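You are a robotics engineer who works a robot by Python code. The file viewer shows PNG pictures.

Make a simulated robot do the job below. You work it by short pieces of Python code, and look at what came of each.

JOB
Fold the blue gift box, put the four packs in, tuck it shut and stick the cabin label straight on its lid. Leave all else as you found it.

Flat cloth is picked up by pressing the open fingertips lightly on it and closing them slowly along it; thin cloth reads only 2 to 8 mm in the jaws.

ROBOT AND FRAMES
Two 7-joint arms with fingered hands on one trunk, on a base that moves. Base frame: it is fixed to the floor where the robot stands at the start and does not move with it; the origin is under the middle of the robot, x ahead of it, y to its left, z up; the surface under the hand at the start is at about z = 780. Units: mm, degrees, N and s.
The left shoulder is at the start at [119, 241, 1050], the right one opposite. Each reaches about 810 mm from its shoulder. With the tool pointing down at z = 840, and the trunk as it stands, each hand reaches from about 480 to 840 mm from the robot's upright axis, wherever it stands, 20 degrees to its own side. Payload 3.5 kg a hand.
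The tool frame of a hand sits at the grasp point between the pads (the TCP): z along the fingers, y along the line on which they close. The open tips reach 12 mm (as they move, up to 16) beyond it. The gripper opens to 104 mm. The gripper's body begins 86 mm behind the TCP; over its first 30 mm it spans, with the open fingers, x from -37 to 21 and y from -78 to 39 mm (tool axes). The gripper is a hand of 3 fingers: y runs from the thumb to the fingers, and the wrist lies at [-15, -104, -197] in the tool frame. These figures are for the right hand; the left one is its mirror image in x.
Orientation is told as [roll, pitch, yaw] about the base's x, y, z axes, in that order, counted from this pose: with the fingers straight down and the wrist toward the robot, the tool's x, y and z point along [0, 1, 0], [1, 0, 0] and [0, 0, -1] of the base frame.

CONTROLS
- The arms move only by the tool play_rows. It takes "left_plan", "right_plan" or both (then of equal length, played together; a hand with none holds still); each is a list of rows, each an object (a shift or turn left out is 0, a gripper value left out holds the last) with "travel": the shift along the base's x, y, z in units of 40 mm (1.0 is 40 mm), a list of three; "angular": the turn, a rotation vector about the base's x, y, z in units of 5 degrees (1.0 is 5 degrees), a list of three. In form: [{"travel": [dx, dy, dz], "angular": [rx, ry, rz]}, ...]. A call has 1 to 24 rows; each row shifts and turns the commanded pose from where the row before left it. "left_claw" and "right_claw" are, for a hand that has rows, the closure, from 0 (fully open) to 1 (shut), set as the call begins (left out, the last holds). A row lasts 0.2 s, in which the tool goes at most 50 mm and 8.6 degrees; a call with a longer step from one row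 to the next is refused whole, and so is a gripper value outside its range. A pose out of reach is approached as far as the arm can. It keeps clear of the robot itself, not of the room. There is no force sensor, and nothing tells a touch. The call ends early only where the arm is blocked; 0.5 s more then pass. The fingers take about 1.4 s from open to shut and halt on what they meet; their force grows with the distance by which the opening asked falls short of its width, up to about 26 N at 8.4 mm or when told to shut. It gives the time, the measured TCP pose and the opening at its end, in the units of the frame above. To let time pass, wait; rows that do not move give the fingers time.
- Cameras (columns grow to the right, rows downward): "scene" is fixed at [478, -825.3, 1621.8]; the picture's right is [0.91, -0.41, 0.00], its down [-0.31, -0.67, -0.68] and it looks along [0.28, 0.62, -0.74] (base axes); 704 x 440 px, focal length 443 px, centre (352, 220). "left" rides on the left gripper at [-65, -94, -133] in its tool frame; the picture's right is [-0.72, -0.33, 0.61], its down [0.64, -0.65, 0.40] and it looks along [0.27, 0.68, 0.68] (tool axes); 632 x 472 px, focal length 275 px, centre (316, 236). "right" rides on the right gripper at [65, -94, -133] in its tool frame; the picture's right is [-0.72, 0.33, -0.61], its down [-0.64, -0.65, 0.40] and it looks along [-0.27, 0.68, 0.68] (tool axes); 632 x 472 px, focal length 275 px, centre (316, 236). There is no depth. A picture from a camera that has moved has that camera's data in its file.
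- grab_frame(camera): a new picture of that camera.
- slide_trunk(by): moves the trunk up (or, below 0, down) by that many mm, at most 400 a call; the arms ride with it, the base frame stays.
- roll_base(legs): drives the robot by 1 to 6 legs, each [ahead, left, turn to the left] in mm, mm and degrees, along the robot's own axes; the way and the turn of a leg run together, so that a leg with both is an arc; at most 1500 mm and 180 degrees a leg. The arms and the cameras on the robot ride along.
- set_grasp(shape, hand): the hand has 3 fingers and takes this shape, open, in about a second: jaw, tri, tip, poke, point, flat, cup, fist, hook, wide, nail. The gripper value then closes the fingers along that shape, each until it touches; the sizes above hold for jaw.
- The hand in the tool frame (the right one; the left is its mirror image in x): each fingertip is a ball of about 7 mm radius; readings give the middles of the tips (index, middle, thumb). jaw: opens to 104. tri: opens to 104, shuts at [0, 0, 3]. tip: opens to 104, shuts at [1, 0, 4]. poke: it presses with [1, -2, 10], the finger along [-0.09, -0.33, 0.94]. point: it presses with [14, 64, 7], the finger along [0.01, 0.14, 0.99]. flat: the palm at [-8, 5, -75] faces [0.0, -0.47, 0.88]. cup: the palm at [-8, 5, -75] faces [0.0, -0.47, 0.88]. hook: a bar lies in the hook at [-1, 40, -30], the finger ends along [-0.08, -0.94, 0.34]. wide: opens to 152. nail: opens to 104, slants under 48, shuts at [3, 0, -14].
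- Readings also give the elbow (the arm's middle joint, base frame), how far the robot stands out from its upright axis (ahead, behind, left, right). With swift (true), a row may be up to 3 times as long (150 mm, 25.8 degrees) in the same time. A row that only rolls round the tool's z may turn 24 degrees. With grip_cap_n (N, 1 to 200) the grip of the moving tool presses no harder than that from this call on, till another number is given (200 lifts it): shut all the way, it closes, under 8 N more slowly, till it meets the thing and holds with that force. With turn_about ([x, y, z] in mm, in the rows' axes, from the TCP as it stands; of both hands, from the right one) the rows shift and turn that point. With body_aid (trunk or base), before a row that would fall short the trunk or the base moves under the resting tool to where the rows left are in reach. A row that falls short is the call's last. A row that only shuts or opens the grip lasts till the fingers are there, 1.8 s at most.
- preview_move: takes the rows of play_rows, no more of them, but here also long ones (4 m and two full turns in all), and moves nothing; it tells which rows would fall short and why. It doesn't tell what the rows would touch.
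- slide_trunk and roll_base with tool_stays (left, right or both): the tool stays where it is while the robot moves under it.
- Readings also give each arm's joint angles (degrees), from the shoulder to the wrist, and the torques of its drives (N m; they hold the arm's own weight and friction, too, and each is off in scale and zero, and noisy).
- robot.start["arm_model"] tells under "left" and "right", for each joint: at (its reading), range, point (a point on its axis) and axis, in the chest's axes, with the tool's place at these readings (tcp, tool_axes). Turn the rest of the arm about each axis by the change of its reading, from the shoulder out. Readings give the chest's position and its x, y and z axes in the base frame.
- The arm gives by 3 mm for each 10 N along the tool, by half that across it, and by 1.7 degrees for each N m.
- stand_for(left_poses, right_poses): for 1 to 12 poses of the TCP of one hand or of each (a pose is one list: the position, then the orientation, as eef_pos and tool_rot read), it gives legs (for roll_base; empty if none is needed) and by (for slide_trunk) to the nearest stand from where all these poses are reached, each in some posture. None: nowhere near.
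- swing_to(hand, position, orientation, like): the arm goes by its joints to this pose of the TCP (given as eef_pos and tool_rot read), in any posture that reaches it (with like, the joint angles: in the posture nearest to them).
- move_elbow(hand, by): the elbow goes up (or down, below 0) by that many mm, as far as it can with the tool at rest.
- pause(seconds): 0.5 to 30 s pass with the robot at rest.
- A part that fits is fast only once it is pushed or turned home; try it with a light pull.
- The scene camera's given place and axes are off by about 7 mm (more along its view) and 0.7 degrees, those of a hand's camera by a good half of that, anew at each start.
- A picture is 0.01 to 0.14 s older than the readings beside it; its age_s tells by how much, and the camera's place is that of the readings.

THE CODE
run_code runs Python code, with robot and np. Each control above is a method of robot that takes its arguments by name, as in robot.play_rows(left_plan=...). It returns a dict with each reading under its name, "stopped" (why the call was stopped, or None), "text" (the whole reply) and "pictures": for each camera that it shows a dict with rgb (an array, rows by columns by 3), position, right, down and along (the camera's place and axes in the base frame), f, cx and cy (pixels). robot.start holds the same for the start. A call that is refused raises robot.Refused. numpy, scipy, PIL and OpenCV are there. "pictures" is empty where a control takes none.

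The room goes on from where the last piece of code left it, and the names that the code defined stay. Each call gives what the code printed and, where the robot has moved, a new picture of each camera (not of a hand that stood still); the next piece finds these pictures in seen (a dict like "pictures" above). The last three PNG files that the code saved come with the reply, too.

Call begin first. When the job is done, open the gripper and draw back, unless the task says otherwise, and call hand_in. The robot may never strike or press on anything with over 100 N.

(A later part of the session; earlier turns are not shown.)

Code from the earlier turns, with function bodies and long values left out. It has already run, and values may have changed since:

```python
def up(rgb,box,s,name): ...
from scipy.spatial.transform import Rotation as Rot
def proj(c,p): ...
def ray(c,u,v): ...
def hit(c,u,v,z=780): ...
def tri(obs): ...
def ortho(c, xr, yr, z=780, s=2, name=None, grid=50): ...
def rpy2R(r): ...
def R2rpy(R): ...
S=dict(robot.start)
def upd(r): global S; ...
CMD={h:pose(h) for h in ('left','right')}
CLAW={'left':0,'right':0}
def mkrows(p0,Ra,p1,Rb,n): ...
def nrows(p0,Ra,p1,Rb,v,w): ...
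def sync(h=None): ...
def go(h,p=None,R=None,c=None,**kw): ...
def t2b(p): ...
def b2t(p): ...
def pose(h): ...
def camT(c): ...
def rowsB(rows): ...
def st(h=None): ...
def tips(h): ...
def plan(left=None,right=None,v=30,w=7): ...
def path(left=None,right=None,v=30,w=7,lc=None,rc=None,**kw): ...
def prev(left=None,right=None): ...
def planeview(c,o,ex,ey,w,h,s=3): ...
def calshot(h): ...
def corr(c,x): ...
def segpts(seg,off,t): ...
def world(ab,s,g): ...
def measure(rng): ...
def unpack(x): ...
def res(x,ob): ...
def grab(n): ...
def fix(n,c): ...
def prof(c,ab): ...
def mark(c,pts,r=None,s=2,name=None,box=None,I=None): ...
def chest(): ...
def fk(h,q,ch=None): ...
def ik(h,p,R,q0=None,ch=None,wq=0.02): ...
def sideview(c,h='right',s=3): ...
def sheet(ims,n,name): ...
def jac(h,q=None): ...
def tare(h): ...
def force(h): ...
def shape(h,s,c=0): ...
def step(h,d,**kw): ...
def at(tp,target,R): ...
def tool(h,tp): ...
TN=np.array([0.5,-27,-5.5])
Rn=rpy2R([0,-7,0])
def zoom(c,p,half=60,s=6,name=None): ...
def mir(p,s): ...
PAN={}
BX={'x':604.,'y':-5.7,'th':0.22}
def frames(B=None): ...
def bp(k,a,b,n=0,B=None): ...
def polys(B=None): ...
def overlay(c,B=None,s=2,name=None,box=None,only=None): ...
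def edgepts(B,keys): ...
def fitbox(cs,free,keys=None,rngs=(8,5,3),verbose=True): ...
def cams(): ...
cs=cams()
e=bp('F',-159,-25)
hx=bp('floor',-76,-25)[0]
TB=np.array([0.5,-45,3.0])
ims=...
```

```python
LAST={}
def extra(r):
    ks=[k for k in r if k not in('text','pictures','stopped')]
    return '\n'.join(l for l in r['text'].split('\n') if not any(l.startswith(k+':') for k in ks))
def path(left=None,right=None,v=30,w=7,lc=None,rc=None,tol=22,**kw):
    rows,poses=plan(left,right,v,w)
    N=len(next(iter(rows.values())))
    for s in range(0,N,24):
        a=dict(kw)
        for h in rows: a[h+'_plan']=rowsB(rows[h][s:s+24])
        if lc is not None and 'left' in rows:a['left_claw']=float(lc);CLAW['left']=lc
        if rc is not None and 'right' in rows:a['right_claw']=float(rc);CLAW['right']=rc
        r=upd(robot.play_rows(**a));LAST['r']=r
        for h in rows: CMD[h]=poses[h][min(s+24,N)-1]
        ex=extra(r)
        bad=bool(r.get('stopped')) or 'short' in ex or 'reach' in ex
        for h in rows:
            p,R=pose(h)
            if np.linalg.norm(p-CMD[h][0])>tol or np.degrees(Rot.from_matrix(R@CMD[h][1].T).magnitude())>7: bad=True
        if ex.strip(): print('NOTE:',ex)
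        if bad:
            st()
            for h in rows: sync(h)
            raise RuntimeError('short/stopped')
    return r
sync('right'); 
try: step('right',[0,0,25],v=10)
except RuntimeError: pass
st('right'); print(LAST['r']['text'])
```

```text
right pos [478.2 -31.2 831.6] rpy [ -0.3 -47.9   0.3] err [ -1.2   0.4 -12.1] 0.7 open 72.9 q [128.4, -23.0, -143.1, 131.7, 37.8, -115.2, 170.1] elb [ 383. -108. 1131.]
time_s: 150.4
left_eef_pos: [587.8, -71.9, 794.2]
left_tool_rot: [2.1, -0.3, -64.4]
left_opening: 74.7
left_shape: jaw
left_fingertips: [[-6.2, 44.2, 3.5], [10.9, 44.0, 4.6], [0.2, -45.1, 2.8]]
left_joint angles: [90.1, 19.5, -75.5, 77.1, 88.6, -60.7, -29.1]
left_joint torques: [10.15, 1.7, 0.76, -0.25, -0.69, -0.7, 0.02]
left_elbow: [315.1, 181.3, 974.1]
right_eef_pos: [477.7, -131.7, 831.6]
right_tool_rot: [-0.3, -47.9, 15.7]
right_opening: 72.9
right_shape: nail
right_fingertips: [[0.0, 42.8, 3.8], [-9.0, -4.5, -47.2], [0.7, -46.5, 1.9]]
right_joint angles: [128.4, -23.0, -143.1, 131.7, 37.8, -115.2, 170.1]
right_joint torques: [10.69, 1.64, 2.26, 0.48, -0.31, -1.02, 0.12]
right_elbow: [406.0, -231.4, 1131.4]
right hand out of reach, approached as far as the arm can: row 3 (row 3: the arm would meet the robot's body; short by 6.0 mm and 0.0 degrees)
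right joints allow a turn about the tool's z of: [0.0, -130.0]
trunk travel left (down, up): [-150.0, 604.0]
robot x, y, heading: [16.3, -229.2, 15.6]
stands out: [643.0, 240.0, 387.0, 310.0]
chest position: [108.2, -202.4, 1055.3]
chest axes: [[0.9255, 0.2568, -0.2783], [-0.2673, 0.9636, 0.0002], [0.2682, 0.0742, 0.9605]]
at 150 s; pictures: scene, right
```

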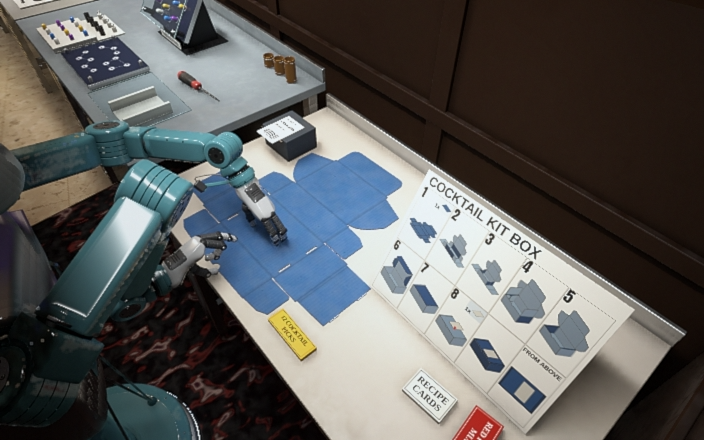

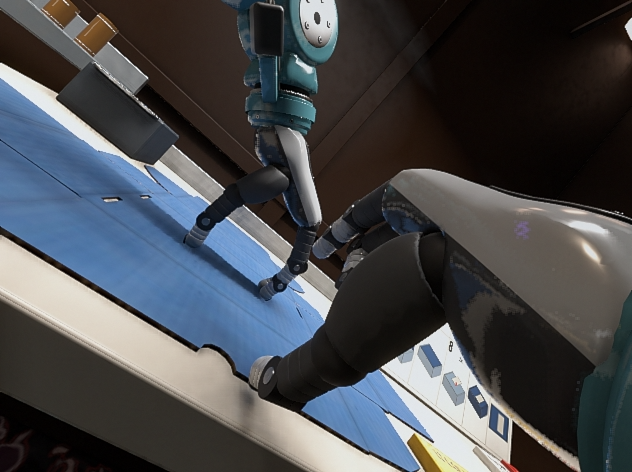

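```python
KEYS=set(robot.start.keys())
def extra(r):
    return '\n'.join(l for l in r['text'].split('\n') if l.split(':')[0] not in KEYS and 'joints allow' not in l)
p,R=CMD['right']
for d,pi in (([10,-20,10],-40),([10,0,10],-48),([0,-30,10],-48),([20,-20,15],-35)):
    print(d,pi);prev(right=[(p+d,rpy2R([0,pi,0]))])
```

```text
[10, -20, 10] -40
every row is in reach
right fingertips at the last pose, as now bent (base frame): [[528.0, -138.0, 866.0], [464.0, -165.0, 874.0], [460.0, -155.0, 809.0]]
[10, 0, 10] -48
every row is in reach
right fingertips at the last pose, as now bent (base frame): [[519.0, -120.0, 870.0], [454.0, -146.0, 869.0], [460.0, -135.0, 804.0]]
[0, -30, 10] -48
right hand would fall short: row 1 (row 1: joint 2, 3, 6, 7 at its end (1 is at the shoulder); short by 11.0 mm and 1.0 degrees; another posture of the arm reaches the last pose; with body_aid the robot looks for a place from which the rows are in reach)
right fingertips at the last pose, as now bent (base frame): [[517.0, -151.0, 870.0], [453.0, -178.0, 869.0], [458.0, -166.0, 804.0]]
[20, -20, 15] -35
every row is in reach
right fingertips at the last pose, as now bent (base frame): [[539.0, -135.0, 867.0], [476.0, -161.0, 882.0], [467.0, -153.0, 817.0]]
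at 150 s; pictures: scene
```

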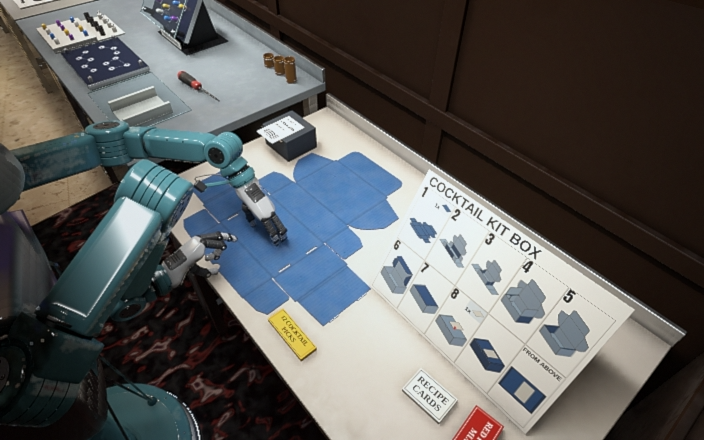

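```python
go('right',p+[20,-20,15],rpy2R([0,-35,0]),v=10,w=4); st('right')
go('right',[500,-110,850],rpy2R([0,-10,15]),v=15,w=4); st('right')
go('right',[500,-160,850],rpy2R([0,-5,30]),v=15,w=4); st('right')
```

```text
right pos [500.1 -50.6 843.9] rpy [ -0.6 -35.8   0. ] err [  0.7   1.  -14.8] 1.0 open 73.0 q [135.0, -6.2, -137.4, 135.8, 33.9, -99.4, 156.4] elb [ 396. -189. 1176.]
right pos [ 499.1 -106.9  837.2] rpy [ -0.4 -10.6  15. ] err [ -0.9   3.1 -12.8] 0.7 open 73.0 q [142.9, 28.3, -138.5, 137.9, 33.3, -56.7, 118.2] elb [ 355. -368. 1200.]
right pos [ 498.  -158.9  837.1] rpy [-0.5 -5.8 30. ] err [ -2.    1.1 -12.9] 0.9 open 73.0 q [144.6, 48.7, -141.0, 134.7, 43.4, -37.4, 79.5] elb [ 304. -455. 1164.]
at 155 s; pictures: scene, right
```

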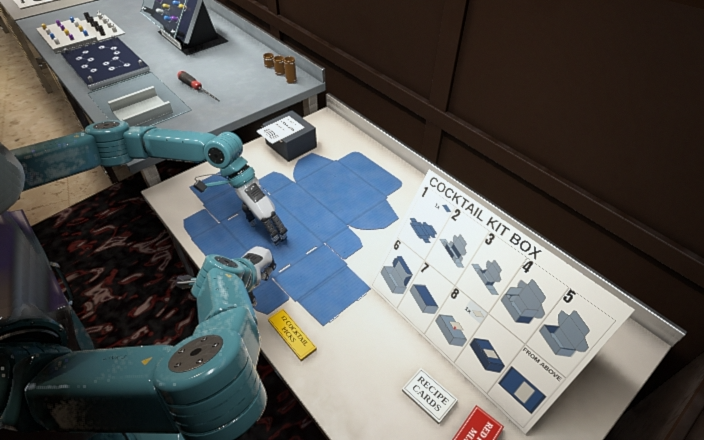

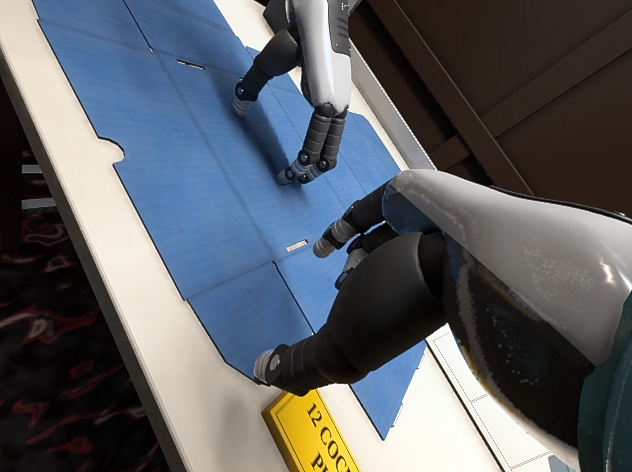

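```python
sync('right'); step('right',[0,0,30]); 
r=upd(robot.move_elbow(hand='right',by=-130)); print(extra(r))
step('left',[0,0,25],v=10)
r=upd(robot.roll_base(legs=[[-70,0,0]])); print(extra(r),S['robot x, y, heading']); sync(); st()
go('left',[590,0,810],rpy2R([1.5,0,-65])); go('left',[590,0,784],v=5); st('left')
go('right',[470,-60,830],rpy2R([0,-7,0]),c=0.55); st('right')
cs=cams(); fitbox(cs,['x','y','th'],keys=[k for k in PAN if k not in('floor','F','eFL','eFR')]); fitbox(cs,['F'])
```

```text
[-54.6, -244.5, 15.3]
left pos [531.2   0.  811.3] rpy [  1.7   0.1 -79.6] err [0. 0. 0.] 0.0 open 73.1 q [91.4, 19.6, -74.7, 77.3, 89.1, -62.8, -28.1] elb [335. 315. 983.]
right pos [ 429.5 -159.8  868.9] rpy [-0.3 -5.6 29.9] err [0. 0. 0.] 0.0 open 73.0 q [101.7, 61.3, -84.4, 135.0, 57.9, -63.2, 50.7] elb [ 224. -493. 1041.]
left pos [588.3  -2.5 794.4] rpy [  1.8  -0.4 -65. ] err [-1.7 -2.5 10.4] 0.5 open 70.7 q [91.1, 13.2, -74.5, 62.8, 83.0, -57.9, -21.7] elb [342. 282. 982.]
right pos [468.9 -59.2 827.6] rpy [ 0.2 -7.  -0. ] err [-1.1  0.8 -2.4] 0.2 open 46.0 q [96.6, 27.4, -88.0, 120.9, 37.4, -93.7, 90.9] elb [ 327. -352. 1004.]
fit n 347 rms 0.64 {'x': 612.5, 'y': -5.1, 'th': 2.5}
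fit n 460 rms 0.68 {'F': -0.3}
at 165 s; pictures: scene, right, left
```

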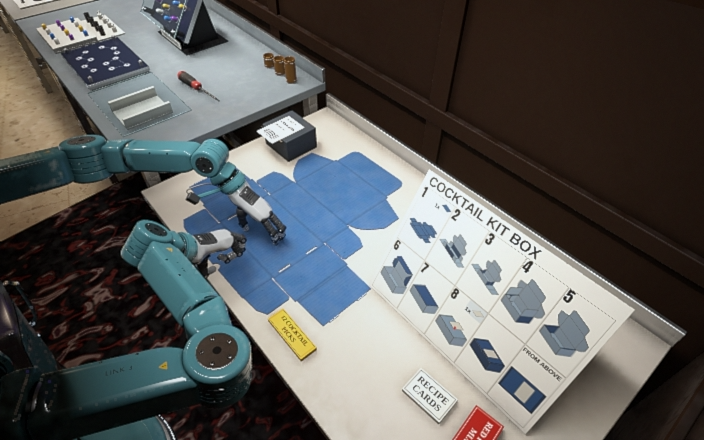

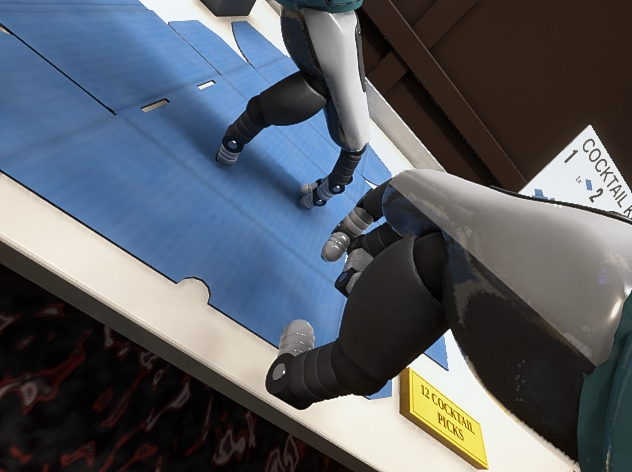

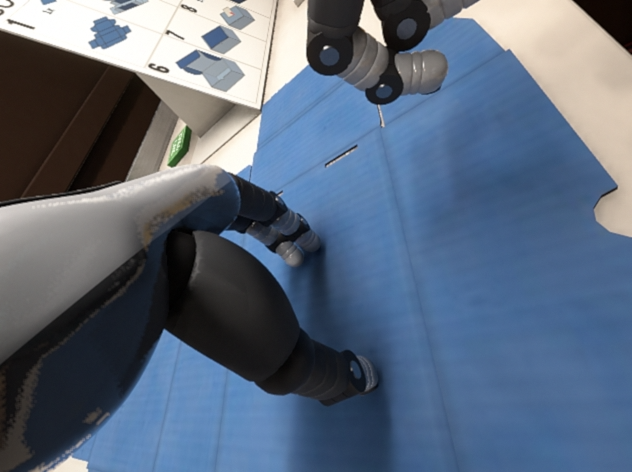

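```python
def trim(*hs):
    E={h:[] for h in hs};Wv={h:[] for h in hs}
    for d in ([0,0,3],[3,0,0],[0,0,-3],[-3,0,0]):
        path(**{h:[(CMD[h][0]+d,None)] for h in hs})
        for h in hs:E[h].append(pose(h)[0]-CMD[h][0]);Wv[h].append(Rot.from_matrix(pose(h)[1]@CMD[h][1].T).as_rotvec())
    for h in hs:
        e=np.mean(E[h],0);CMD[h]=(CMD[h][0]+e,Rot.from_rotvec(np.mean(Wv[h],0)).as_matrix()@CMD[h][1]);print('trim',h,e.round(1))
trim('right')
def err(h): return (pose(h)[0]-CMD[h][0]).round(1)
e=bp('F',-159,-25); print(e)
Rn=rpy2R([0,-9,2])
path(right=[at(TN,[440,-35,790],Rn)]);path(right=[at(TN,[440,-35,777.5],Rn)],v=5); print(err('right'))
ims=[]
def two(p=(455,-35,790)): ims.extend([zoom(grab('right'),tool('right',TN),70,3),zoom(grab('left'),p,70,3)])
path(right=[at(TN,[e[0]+14,-35,777.5],Rn)],v=3); print(err('right'),err('left'),tool('right',TN).round(1)); two()
hx=bp('floor',-76,-25)[0]
for ph,r,pi in ((3,68,-14),(8,68,-22),(16,68,-33)):
    path(right=[at(TN,[hx-r*np.cos(np.radians(ph)),-35,779+80*np.sin(np.radians(ph))],rpy2R([0,pi,2]))],v=3,w=3); print(err('right'),tool('right',TN).round(1),S['right_fingertips'][2],S['right_joint angles']);two()
sheet(ims,4,'a.png')
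```

```text
trim right [-0.8  0.5 -1.1]
[454.76936683 -36.91031467 781.57507095]
[ 0.1 -1.4  2.1]
[-4.5  1.3  2.2] [-0.5 -1.6 10.8] [464.3 -33.7 779.9]
[-3.8  0.9 -1. ] [465.9 -34.1 782.3] [1.2, -31.3, -14.3] [91.8, 22.9, -95.0, 114.3, 23.0, -88.2, 93.3]
[-4.   0.6 -0.4] [466.3 -34.3 789.9] [0.6, -30.2, -15.2] [90.9, 23.0, -97.5, 117.7, 13.1, -91.4, 96.7]
[-0.3 -0.9  1.3] [472.  -35.8 802.4] [1.4, -30.6, -15.2] [90.9, 22.6, -102.2, 120.5, 0.0, -95.9, 100.7]
at 177 s; pictures: scene, right, a.png
```

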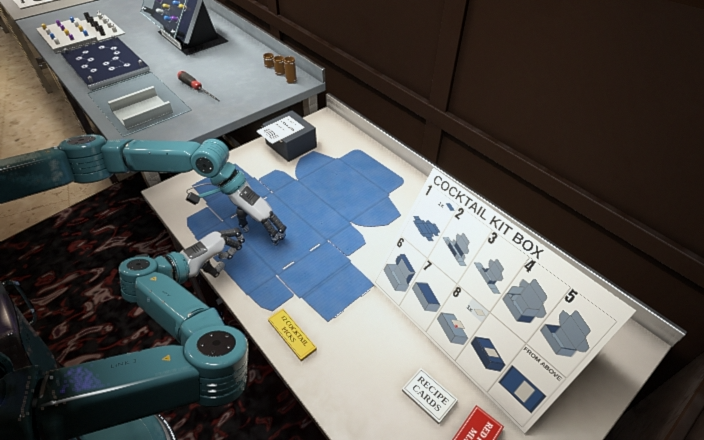

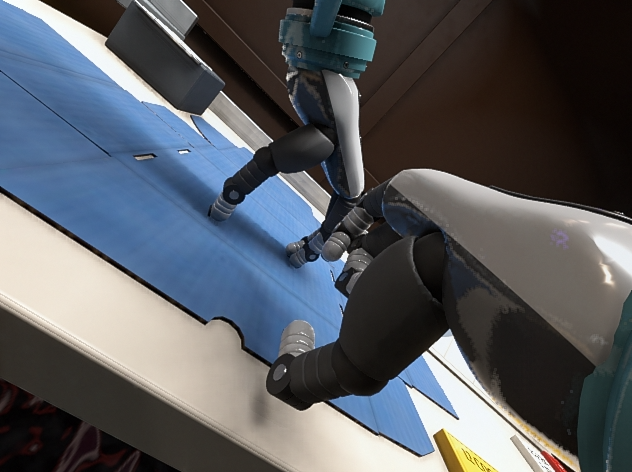

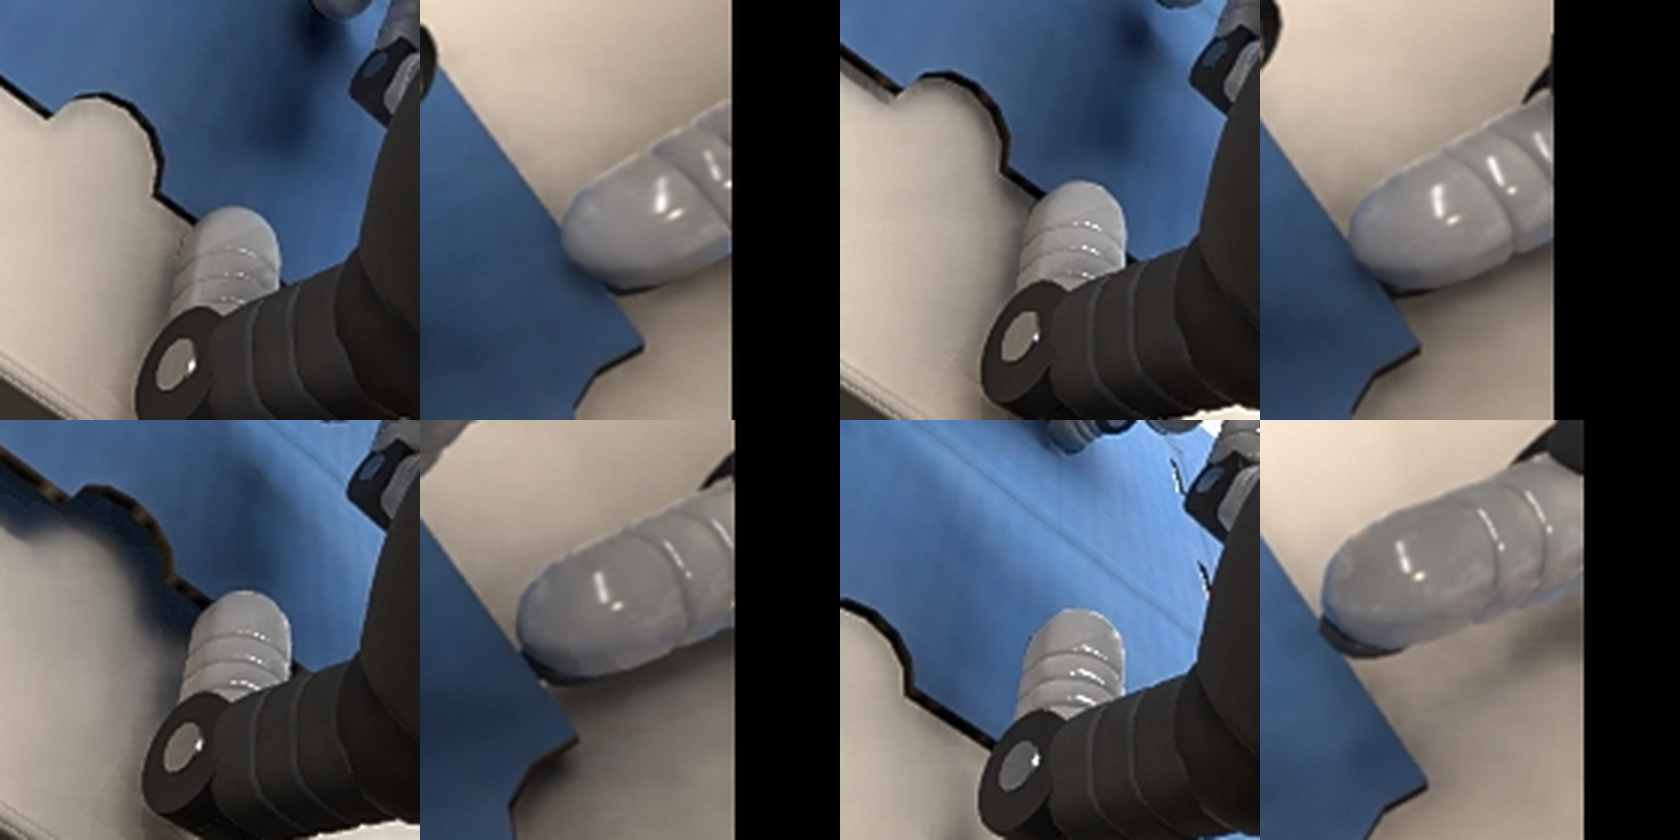

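```python
go('right',[480,-60,850],rpy2R([0,-15,0]),v=15,w=5)
go('right',[500,-330,900],rpy2R([0,5,15]))
shape('right','jaw',0.0); st('right')
cs=cams(); fitbox(cs,['x','y','th'],rngs=(14,9,5,3))
y1=cs[2]
ortho(y1,(400,750),(-450,-100),z=793,s=3,name='a.png',grid=20)
ortho(cs[0],(400,750),(-450,-100),z=793,s=3,name='b.png',grid=20)
```

```text
right pos [ 502.6 -330.8  900. ] rpy [-0.4  5.1 14.5] err [ 2.6 -0.8  0. ] 0.6 open 96.2 q [104.7, 68.7, -78.3, 106.5, 79.5, -71.0, 24.3] elb [ 185. -511. 1054.]
fit n 514 rms 0.54 {'x': 623.6, 'y': -3.3, 'th': 2.8}
at 182 s; pictures: scene, right, left, a.png, b.png
```

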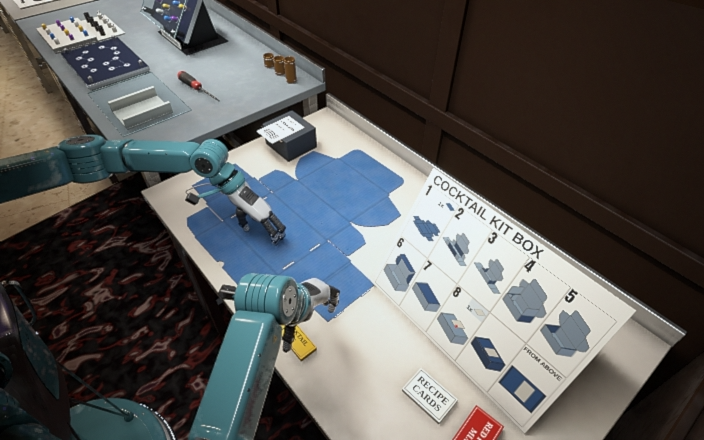

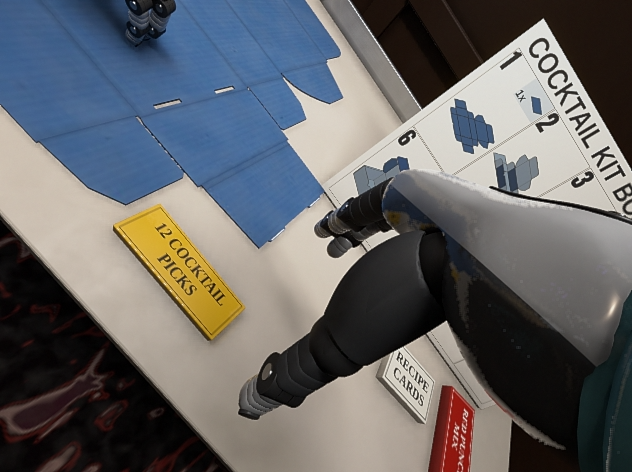

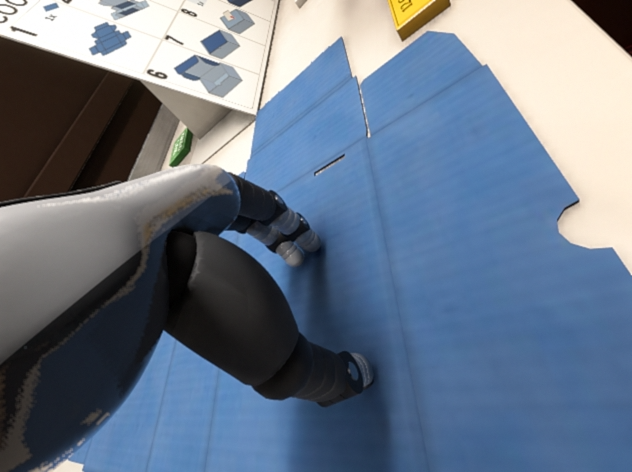

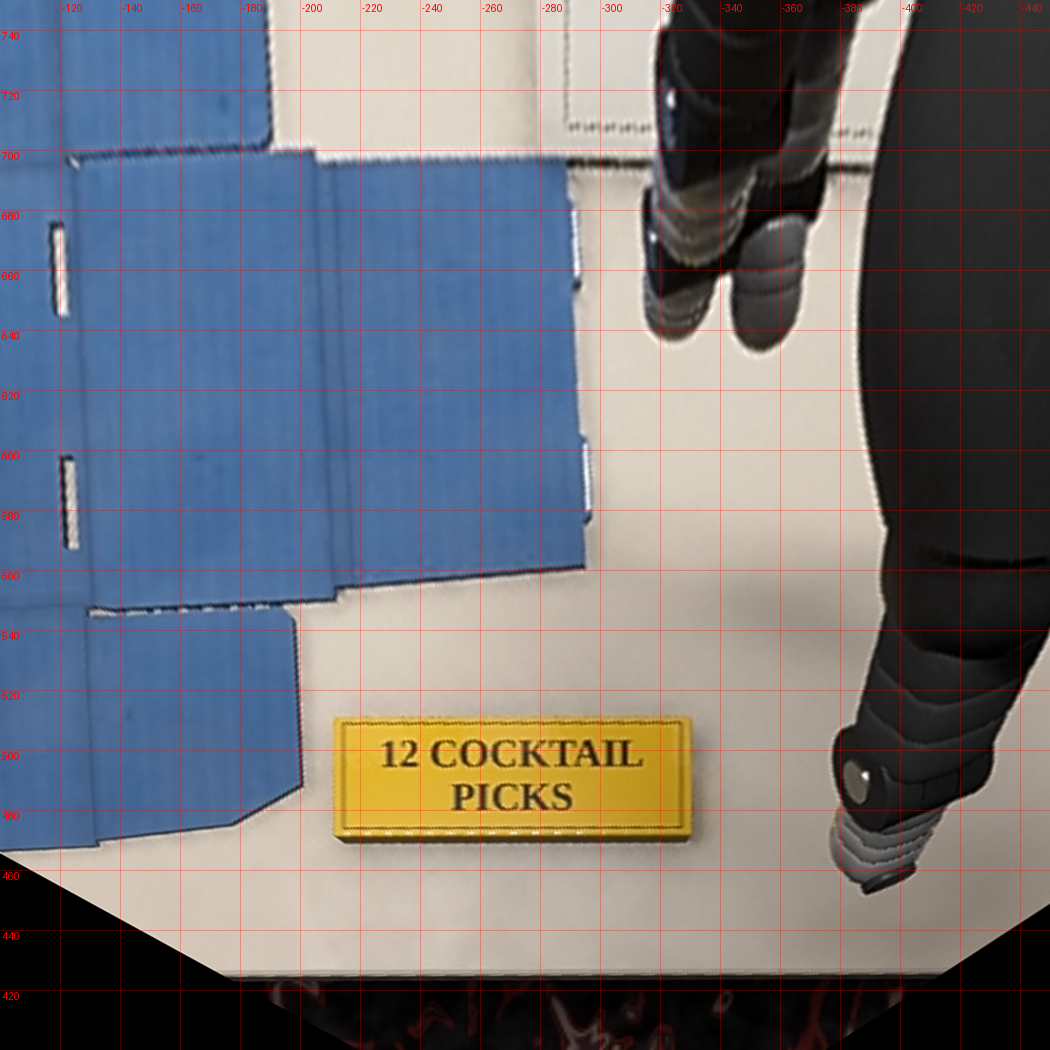

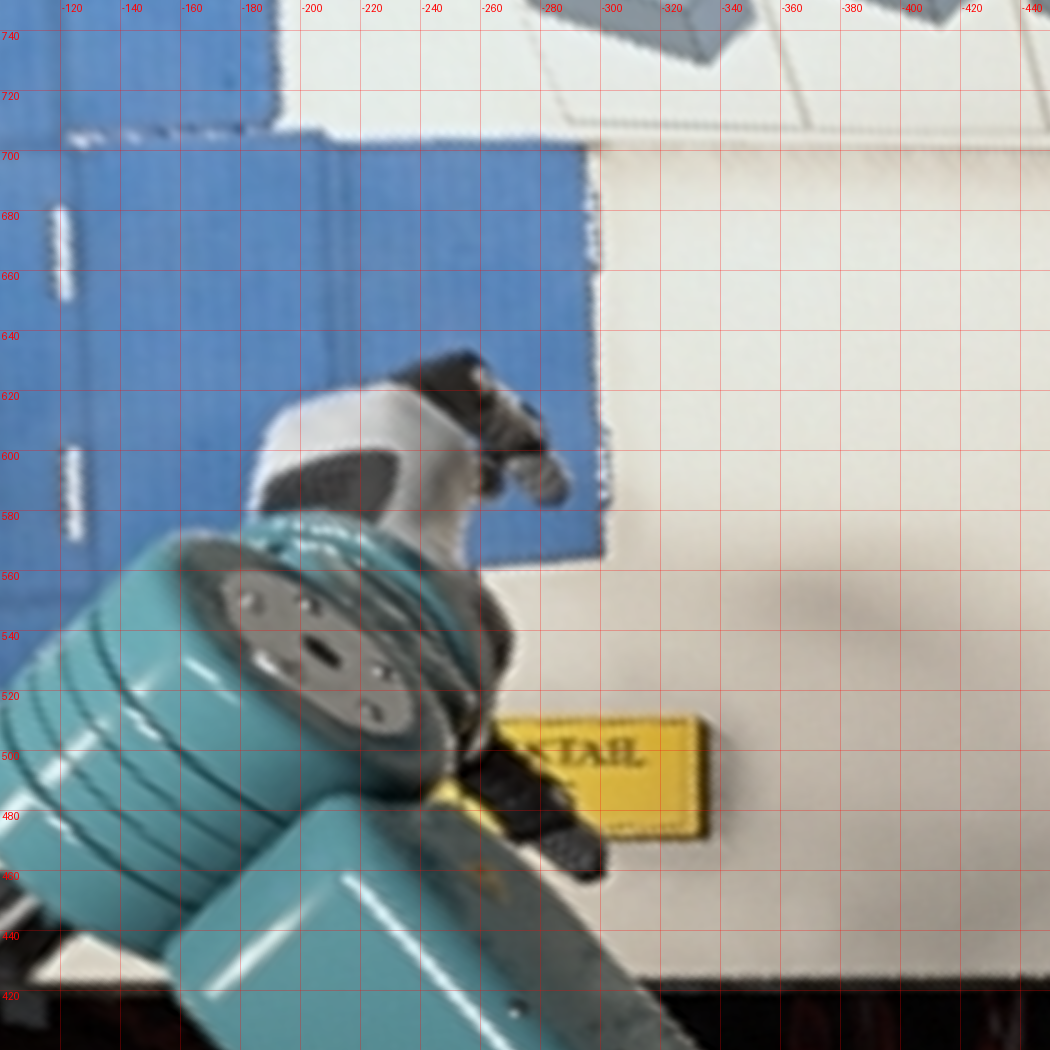

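```python
R_=rpy2R([0,0,0])
go('right',[491,-271,830],R_,c=0.3); go('right',[491,-271,792],v=10); print(err('right'))
go('right',c=1,grip_cap_n=8); go('right'); print(S['right_opening'],S['right_fingertips'])
go('right',[491,-271,830],v=10); print(S['right_opening'])
go('right',[491,-450,830],v=25); go('right',[491,-450,792.5],v=8); print(S['right_opening'],err('right'))
go('right',c=0.35); go('right'); go('right',[491,-450,860],v=20)
go('right',[500,-300,900],rpy2R([0,0,15]))
```

```text
[-1.2 -0.7  0.5]
34.7 [[6.6, 20.9, 3.8], [-10.9, 22.0, 4.3], [1.0, -28.6, 3.5]]
33.6
33.6 [-1.4  1.2 -0.4]
at 197 s; pictures: scene, right, left
```

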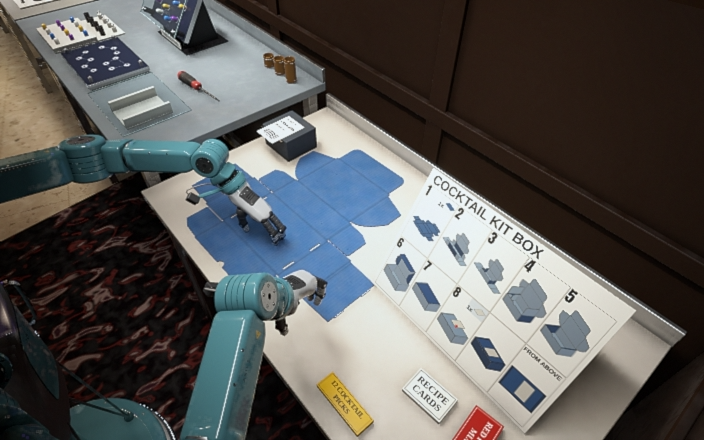

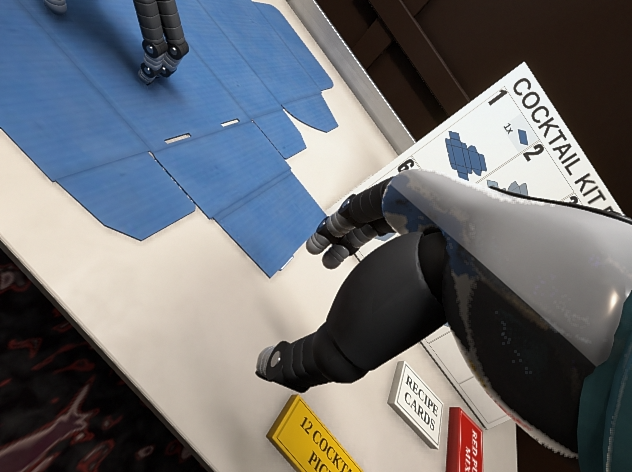

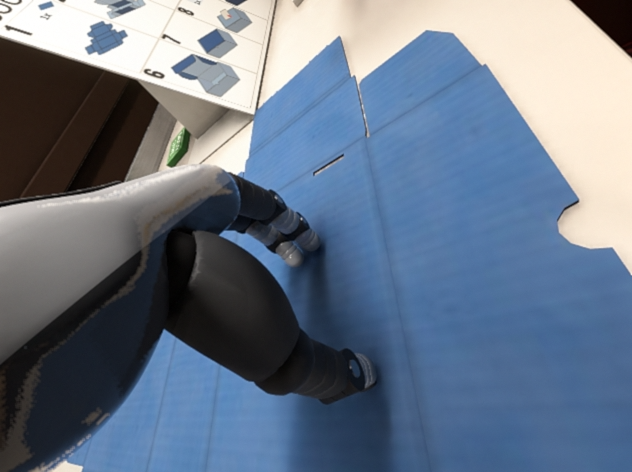

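```python
step('left',[0,0,30],v=8)
RL=rpy2R([0,0,-45]);RR=rpy2R([0,0,45])
path(left=[([600,80,815],RL)],right=[([606,-90,815],RR)],lc=0.5,rc=0.5); trim('left','right')
path(left=[([600,80,789],RL)],right=[([606,-90,789],RR)],v=5); print(err('left'),err('right'))
path(left=[([580,80,789],RL)],right=[([581,-90,789],RR)],v=5); print(err('left'),err('right'))
BX['x']-=20;BX['th']-=1
cs=cams(); fitbox(cs,['x','y','th'],rngs=(16,10,5,3))
```

```text
trim left [-1.   0.7 -1.6]
trim right [-0.7 -1.1  0.9]
[-1.6 -2.5  4.8] [0.5 0.  6.3]
[ 0.5 -2.3  6. ] [2.7 0.9 5.8]
fit n 452 rms 0.54 {'x': 612.3, 'y': -4.3, 'th': -0.9}
at 207 s; pictures: scene, right, left
```

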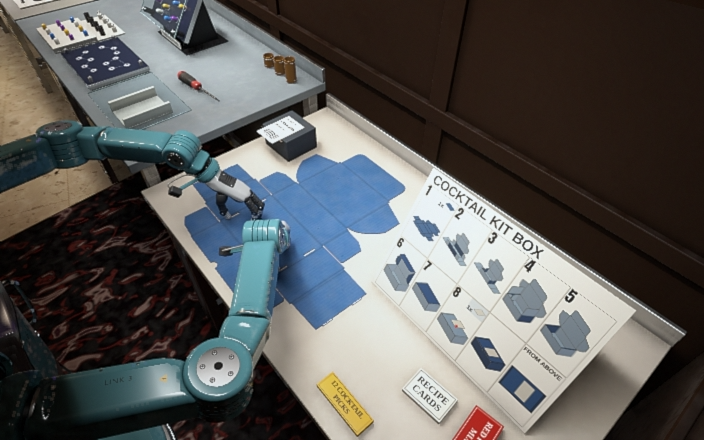

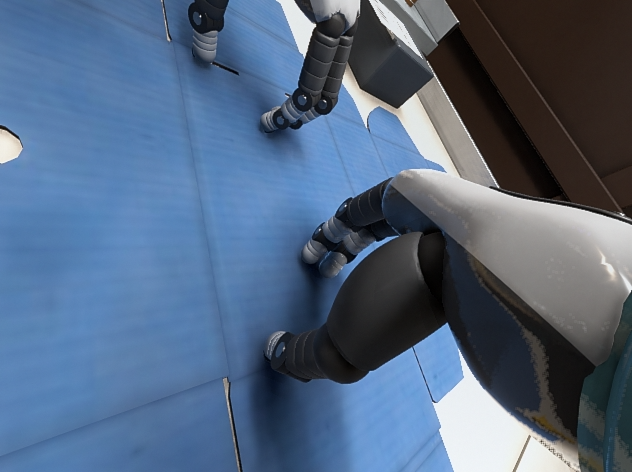

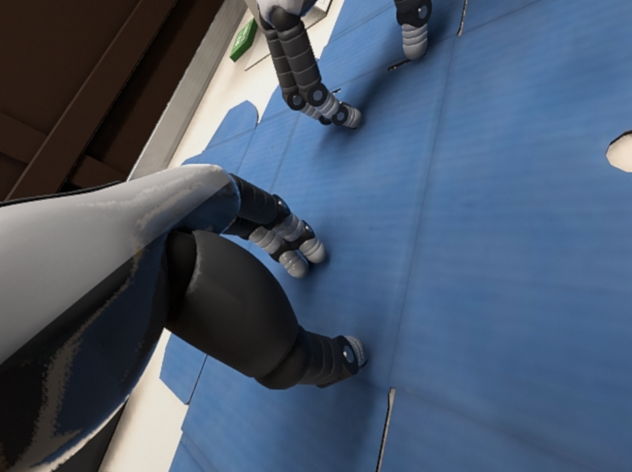

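```python
def slide(dl,dr,v=5):
    path(left=[(CMD['left'][0]+dl,None)],right=[(CMD['right'][0]+dr,None)],v=v)
    BX['x']+=(dl[0]+dr[0])/2*0.8;BX['y']+=(dl[1]+dr[1])/2*0.8
    cs=cams(); fitbox(cs,['x','y','th'],rngs=(16,10,5,3)); print(err('left'),err('right')); return cs
cs=slide([-20,0,0],[-17,0,0])
cs=slide([-20,0,0],[-17,0,0])
```

```text
fit n 449 rms 0.54 {'x': 598.6, 'y': -6.6, 'th': -3.6}
[ 0.9 -1.3  7. ] [2.6 0.2 6.2]
fit n 408 rms 0.43 {'x': 585.6, 'y': -7.7, 'th': -5.3}
[ 0.7 -1.5  5.4] [4.2 1.1 5.3]
at 210 s; pictures: scene, right, left
```

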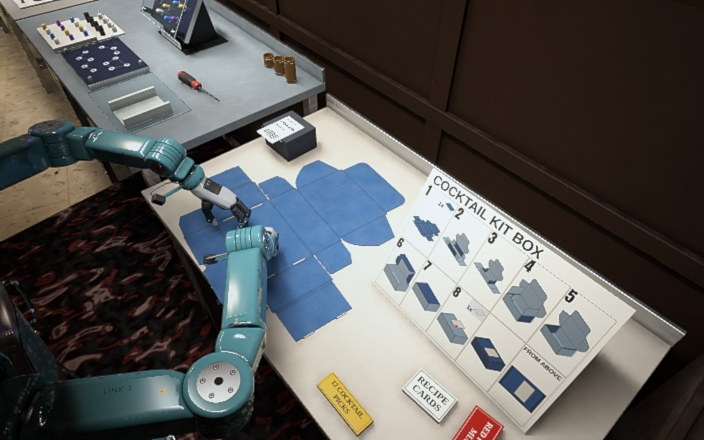

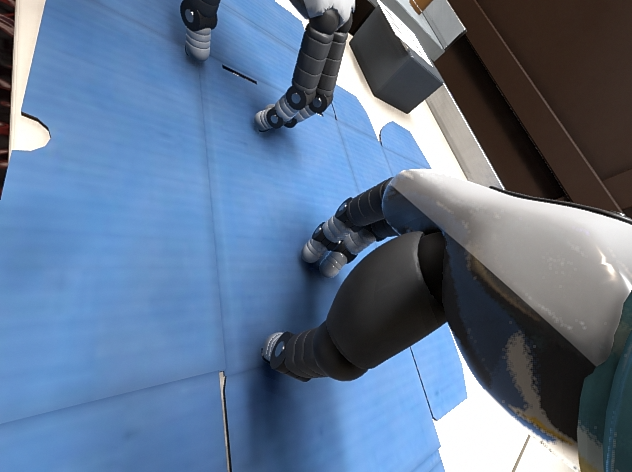

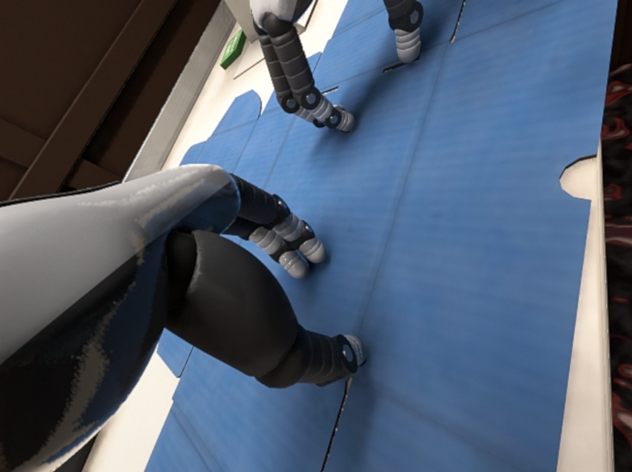

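```python
step('left',[0,0,20],v=8); go('left',[600,65,810],RL,c=0); go('left',[600,65,788],v=5); print(err('left'))
cs=slide([-22,0,0],[-4,0,0])
cs=slide([-20,0,0],[-16,0,0])
```

```text
[-0.4 -2.5  5.4]
fit n 420 rms 0.56 {'x': 584.1, 'y': -7.6, 'th': -6.0}
[ 1.  -2.3  5.6] [ 2.4 -0.7  6.4]
fit n 430 rms 0.54 {'x': 579.1, 'y': -7.5, 'th': -6.9}
[ 2.1 -2.   5.3] [1.5 0.3 6.5]
at 218 s; pictures: scene, right, left
```

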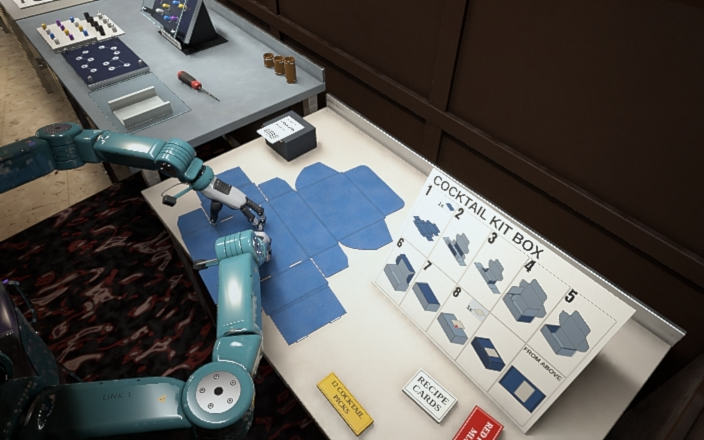

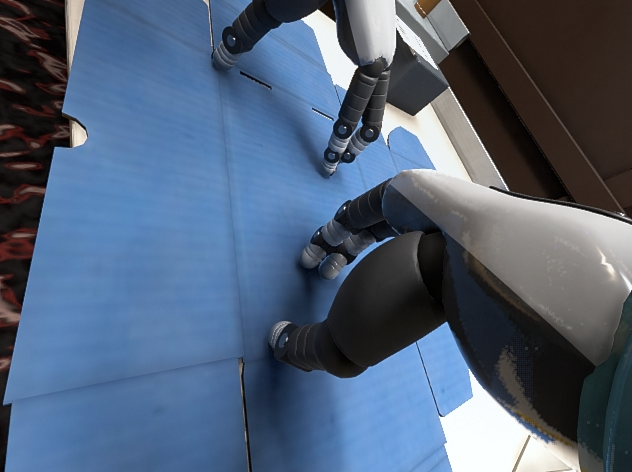

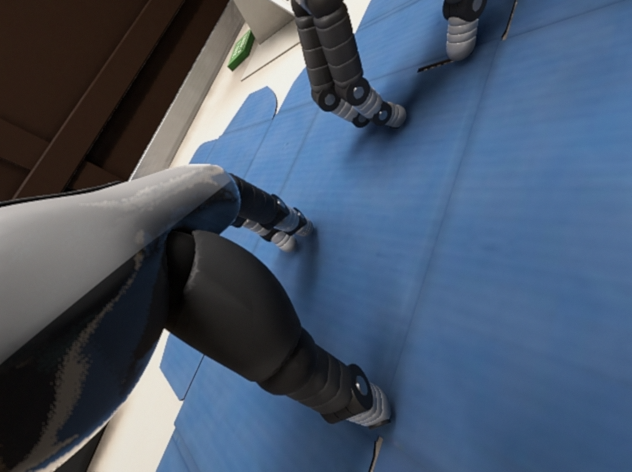

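```python
path(left=[(CMD['left'][0]+[0,0,25],None)],right=[(CMD['right'][0]+[0,0,40],None)],v=10)
go('right',[450,-130,850],rpy2R([0,-15,10])); shape('right','nail',0.55)
def fl(a,b,z): p=bp('floor',a,b); p[2]=z; return p
def Rb(r): return Rot.from_euler('z',BX['th'],degrees=True).as_matrix()@rpy2R(r)
go('left',fl(-10,10,815),Rb([0,0,-70]),c=0.15); go('left',fl(-10,10,785),v=5); print(err('left'))
TBn=np.array([0.7,-31.3,-14.3])
cs=cams(); fitbox(cs,['x','y','th'])
print(bp('F',-159,-100),bp('F',-159,-80))
Rn=Rb([0,-30,10])
path(right=[at(TBn,fl(-178,-98,810),Rn)]); path(right=[at(TBn,fl(-178,-98,770),Rn)],v=10); path(right=[at(TBn,fl(-156,-98,770),Rn)],v=5); st('right'); print(tips('right').round(1))
```

```text
[-0.8 -2.9  8.4]
fit n 437 rms 0.43 {'x': 577.7, 'y': -7.7, 'th': -7.0}
[407.70582787 -87.57917751 781.57507095] [410.1397404  -67.72782819 781.57507095]
right pos [445.3 -84.3 773. ] rpy [  0.3 -30.1   3.1] err [ 0.1  0.6 -0.3] 0.4 open 47.1 q [78.2, 34.2, -99.9, 131.5, -10.9, -95.3, 95.7] elb [ 284. -386.  920.]
[[463.9 -82.5 800. ]
 [418.  -95.1 812.1]
 [411.1 -85.3 770.2]]
at 233 s; pictures: scene, right, left
```

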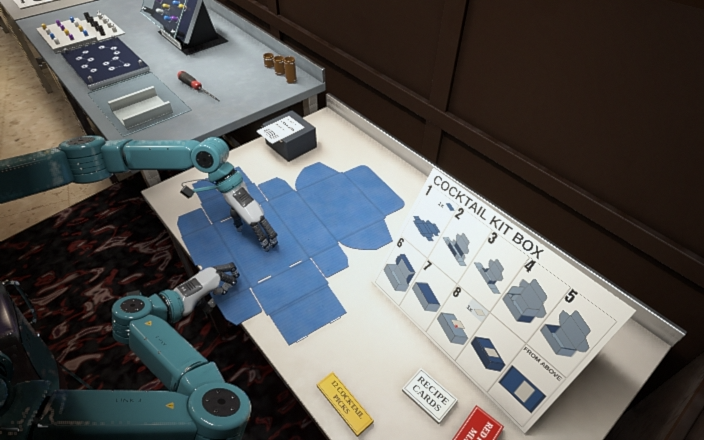

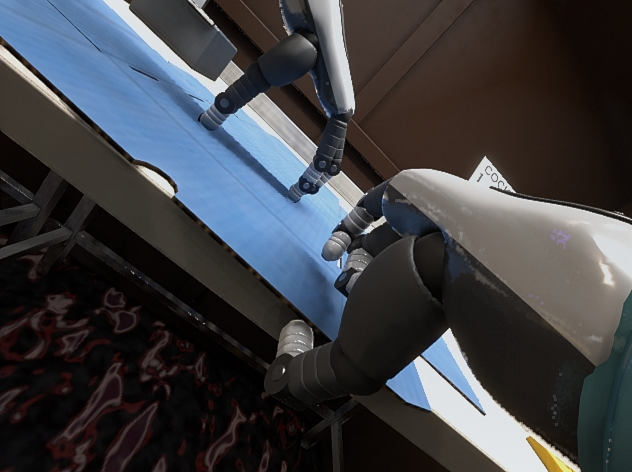

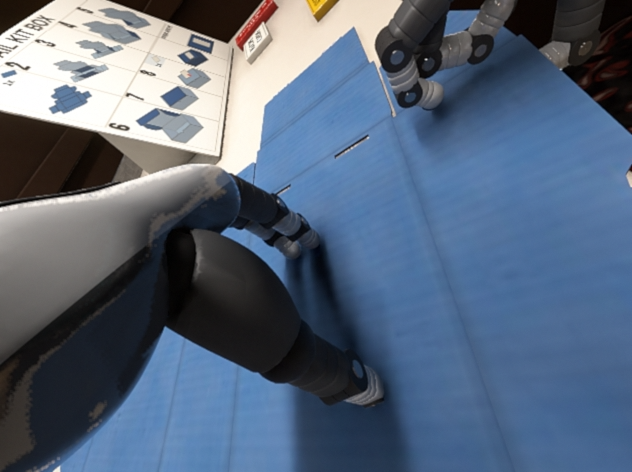

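```python
def wb(**kw): B=dict(BX);B.update(kw);return B
path(right=[at(TBn,fl(-155,-98,790),Rn)],v=4)
path(right=[at(TBn,bp('F',-76-72,-98,-8,wb(F=f)),Rn) for f in (15,25,35,43,50)],v=5); print(err('right'),err('left'))
BX['F']=50
cs=cams(); sheet([overlay(cs[0],s=2,box=(130,110,446,346)),overlay(cs[1],s=1),overlay(cs[2],s=1)],3,'a.png')
path(right=[at(TBn,bp('F',-76-72,-98,-8,wb(F=f)),Rn) for f in (40,30,20,12)],v=6)
cs=cams(); 
```

```text
[ 1.1 -0.4  0.3] [ 0.5 -2.6  8.6]
at 241 s; pictures: scene, right, a.png
```

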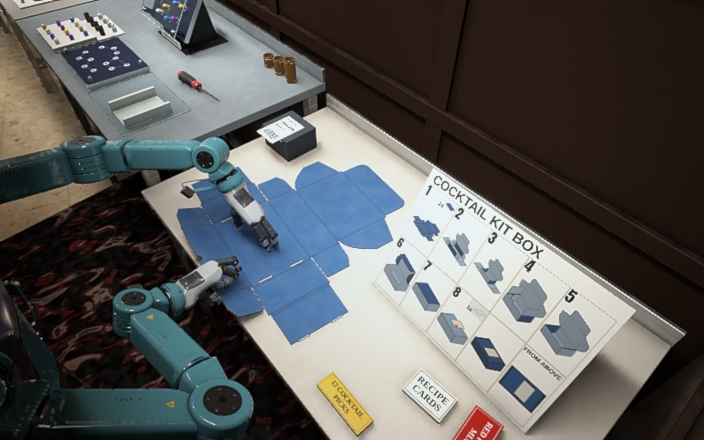

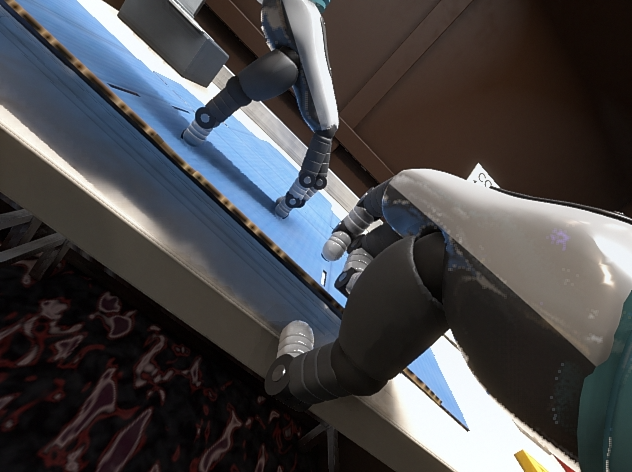

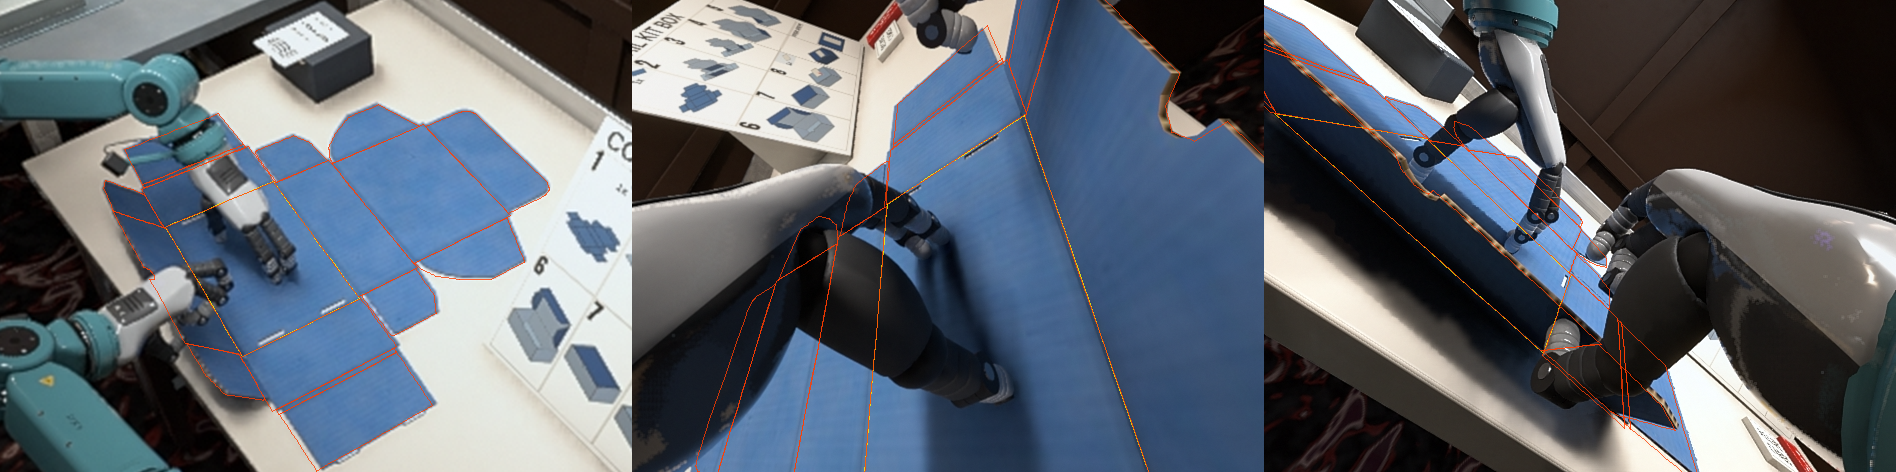

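```python
from scipy.ndimage import gaussian_filter
def gradimg(c):
    if 'G' not in c:
        im=np.log(c['rgb'].astype(float)+12);im=gaussian_filter(im,(1,1,0));c['G']=(np.gradient(im,axis=1),np.gradient(im,axis=0))
    return c['G']
def score(cs,B,keys):
    E=edgepts(B,keys);T=frames(B)
    w0=np.array([T[e[0]][0]@np.array([*e[1],0])+T[e[0]][1] for e in E]);d=np.array([T[e[0]][0]@np.array([*e[2],0]) for e in E]);tot=0
    for c in cs:
        gx,gy=gradimg(c);q=proj(c,w0);tg=proj(c,w0+d)-q;tg/=np.linalg.norm(tg,axis=1)[:,None]+1e-9
        m=((w0-c['position'])@c['along']>20)&(q[:,0]>1)&(q[:,1]>1)&(q[:,0]<gx.shape[1]-1)&(q[:,1]<gx.shape[0]-1)
        i=q[m,1].astype(int);j=q[m,0].astype(int);t=tg[m]
        gn=np.linalg.norm(-gx[i,j]*t[:,1:2]+gy[i,j]*t[:,0:1],axis=1);gt=np.linalg.norm(gx[i,j]*t[:,0:1]+gy[i,j]*t[:,1:2],axis=1)
        tot+=np.clip(gn-1.5*gt,0,0.15).sum()
    return tot
def scan(cs,k,lo,hi,keys=None,stp=1,setit=True):
    keys=keys or [k];a=np.arange(lo,hi+.01,stp);s=np.array([score(cs,wb(**{k:x}),keys) for x in a])
    pk=[i for i in np.argsort(-s) if (i==0 or s[i]>=s[i-1]) and (i==len(s)-1 or s[i]>=s[i+1])][:3]
    print(k,[(float(a[i]),round(float(s[i]),1)) for i in pk])
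    if setit:BX[k]=float(a[pk[0]])
def show(cs,name='a.png',box=(130,110,446,346)):
    sheet([overlay(cs[0],s=2,box=box),overlay(cs[1],s=1),overlay(cs[2],s=1)],3,name)
scan(cs,'F',0,60,['F','eFL','eFR']); show(cs)
```

```text
F [(23.0, 26.7), (29.0, 19.8), (2.0, 16.4)]
at 241 s; pictures: a.png
```

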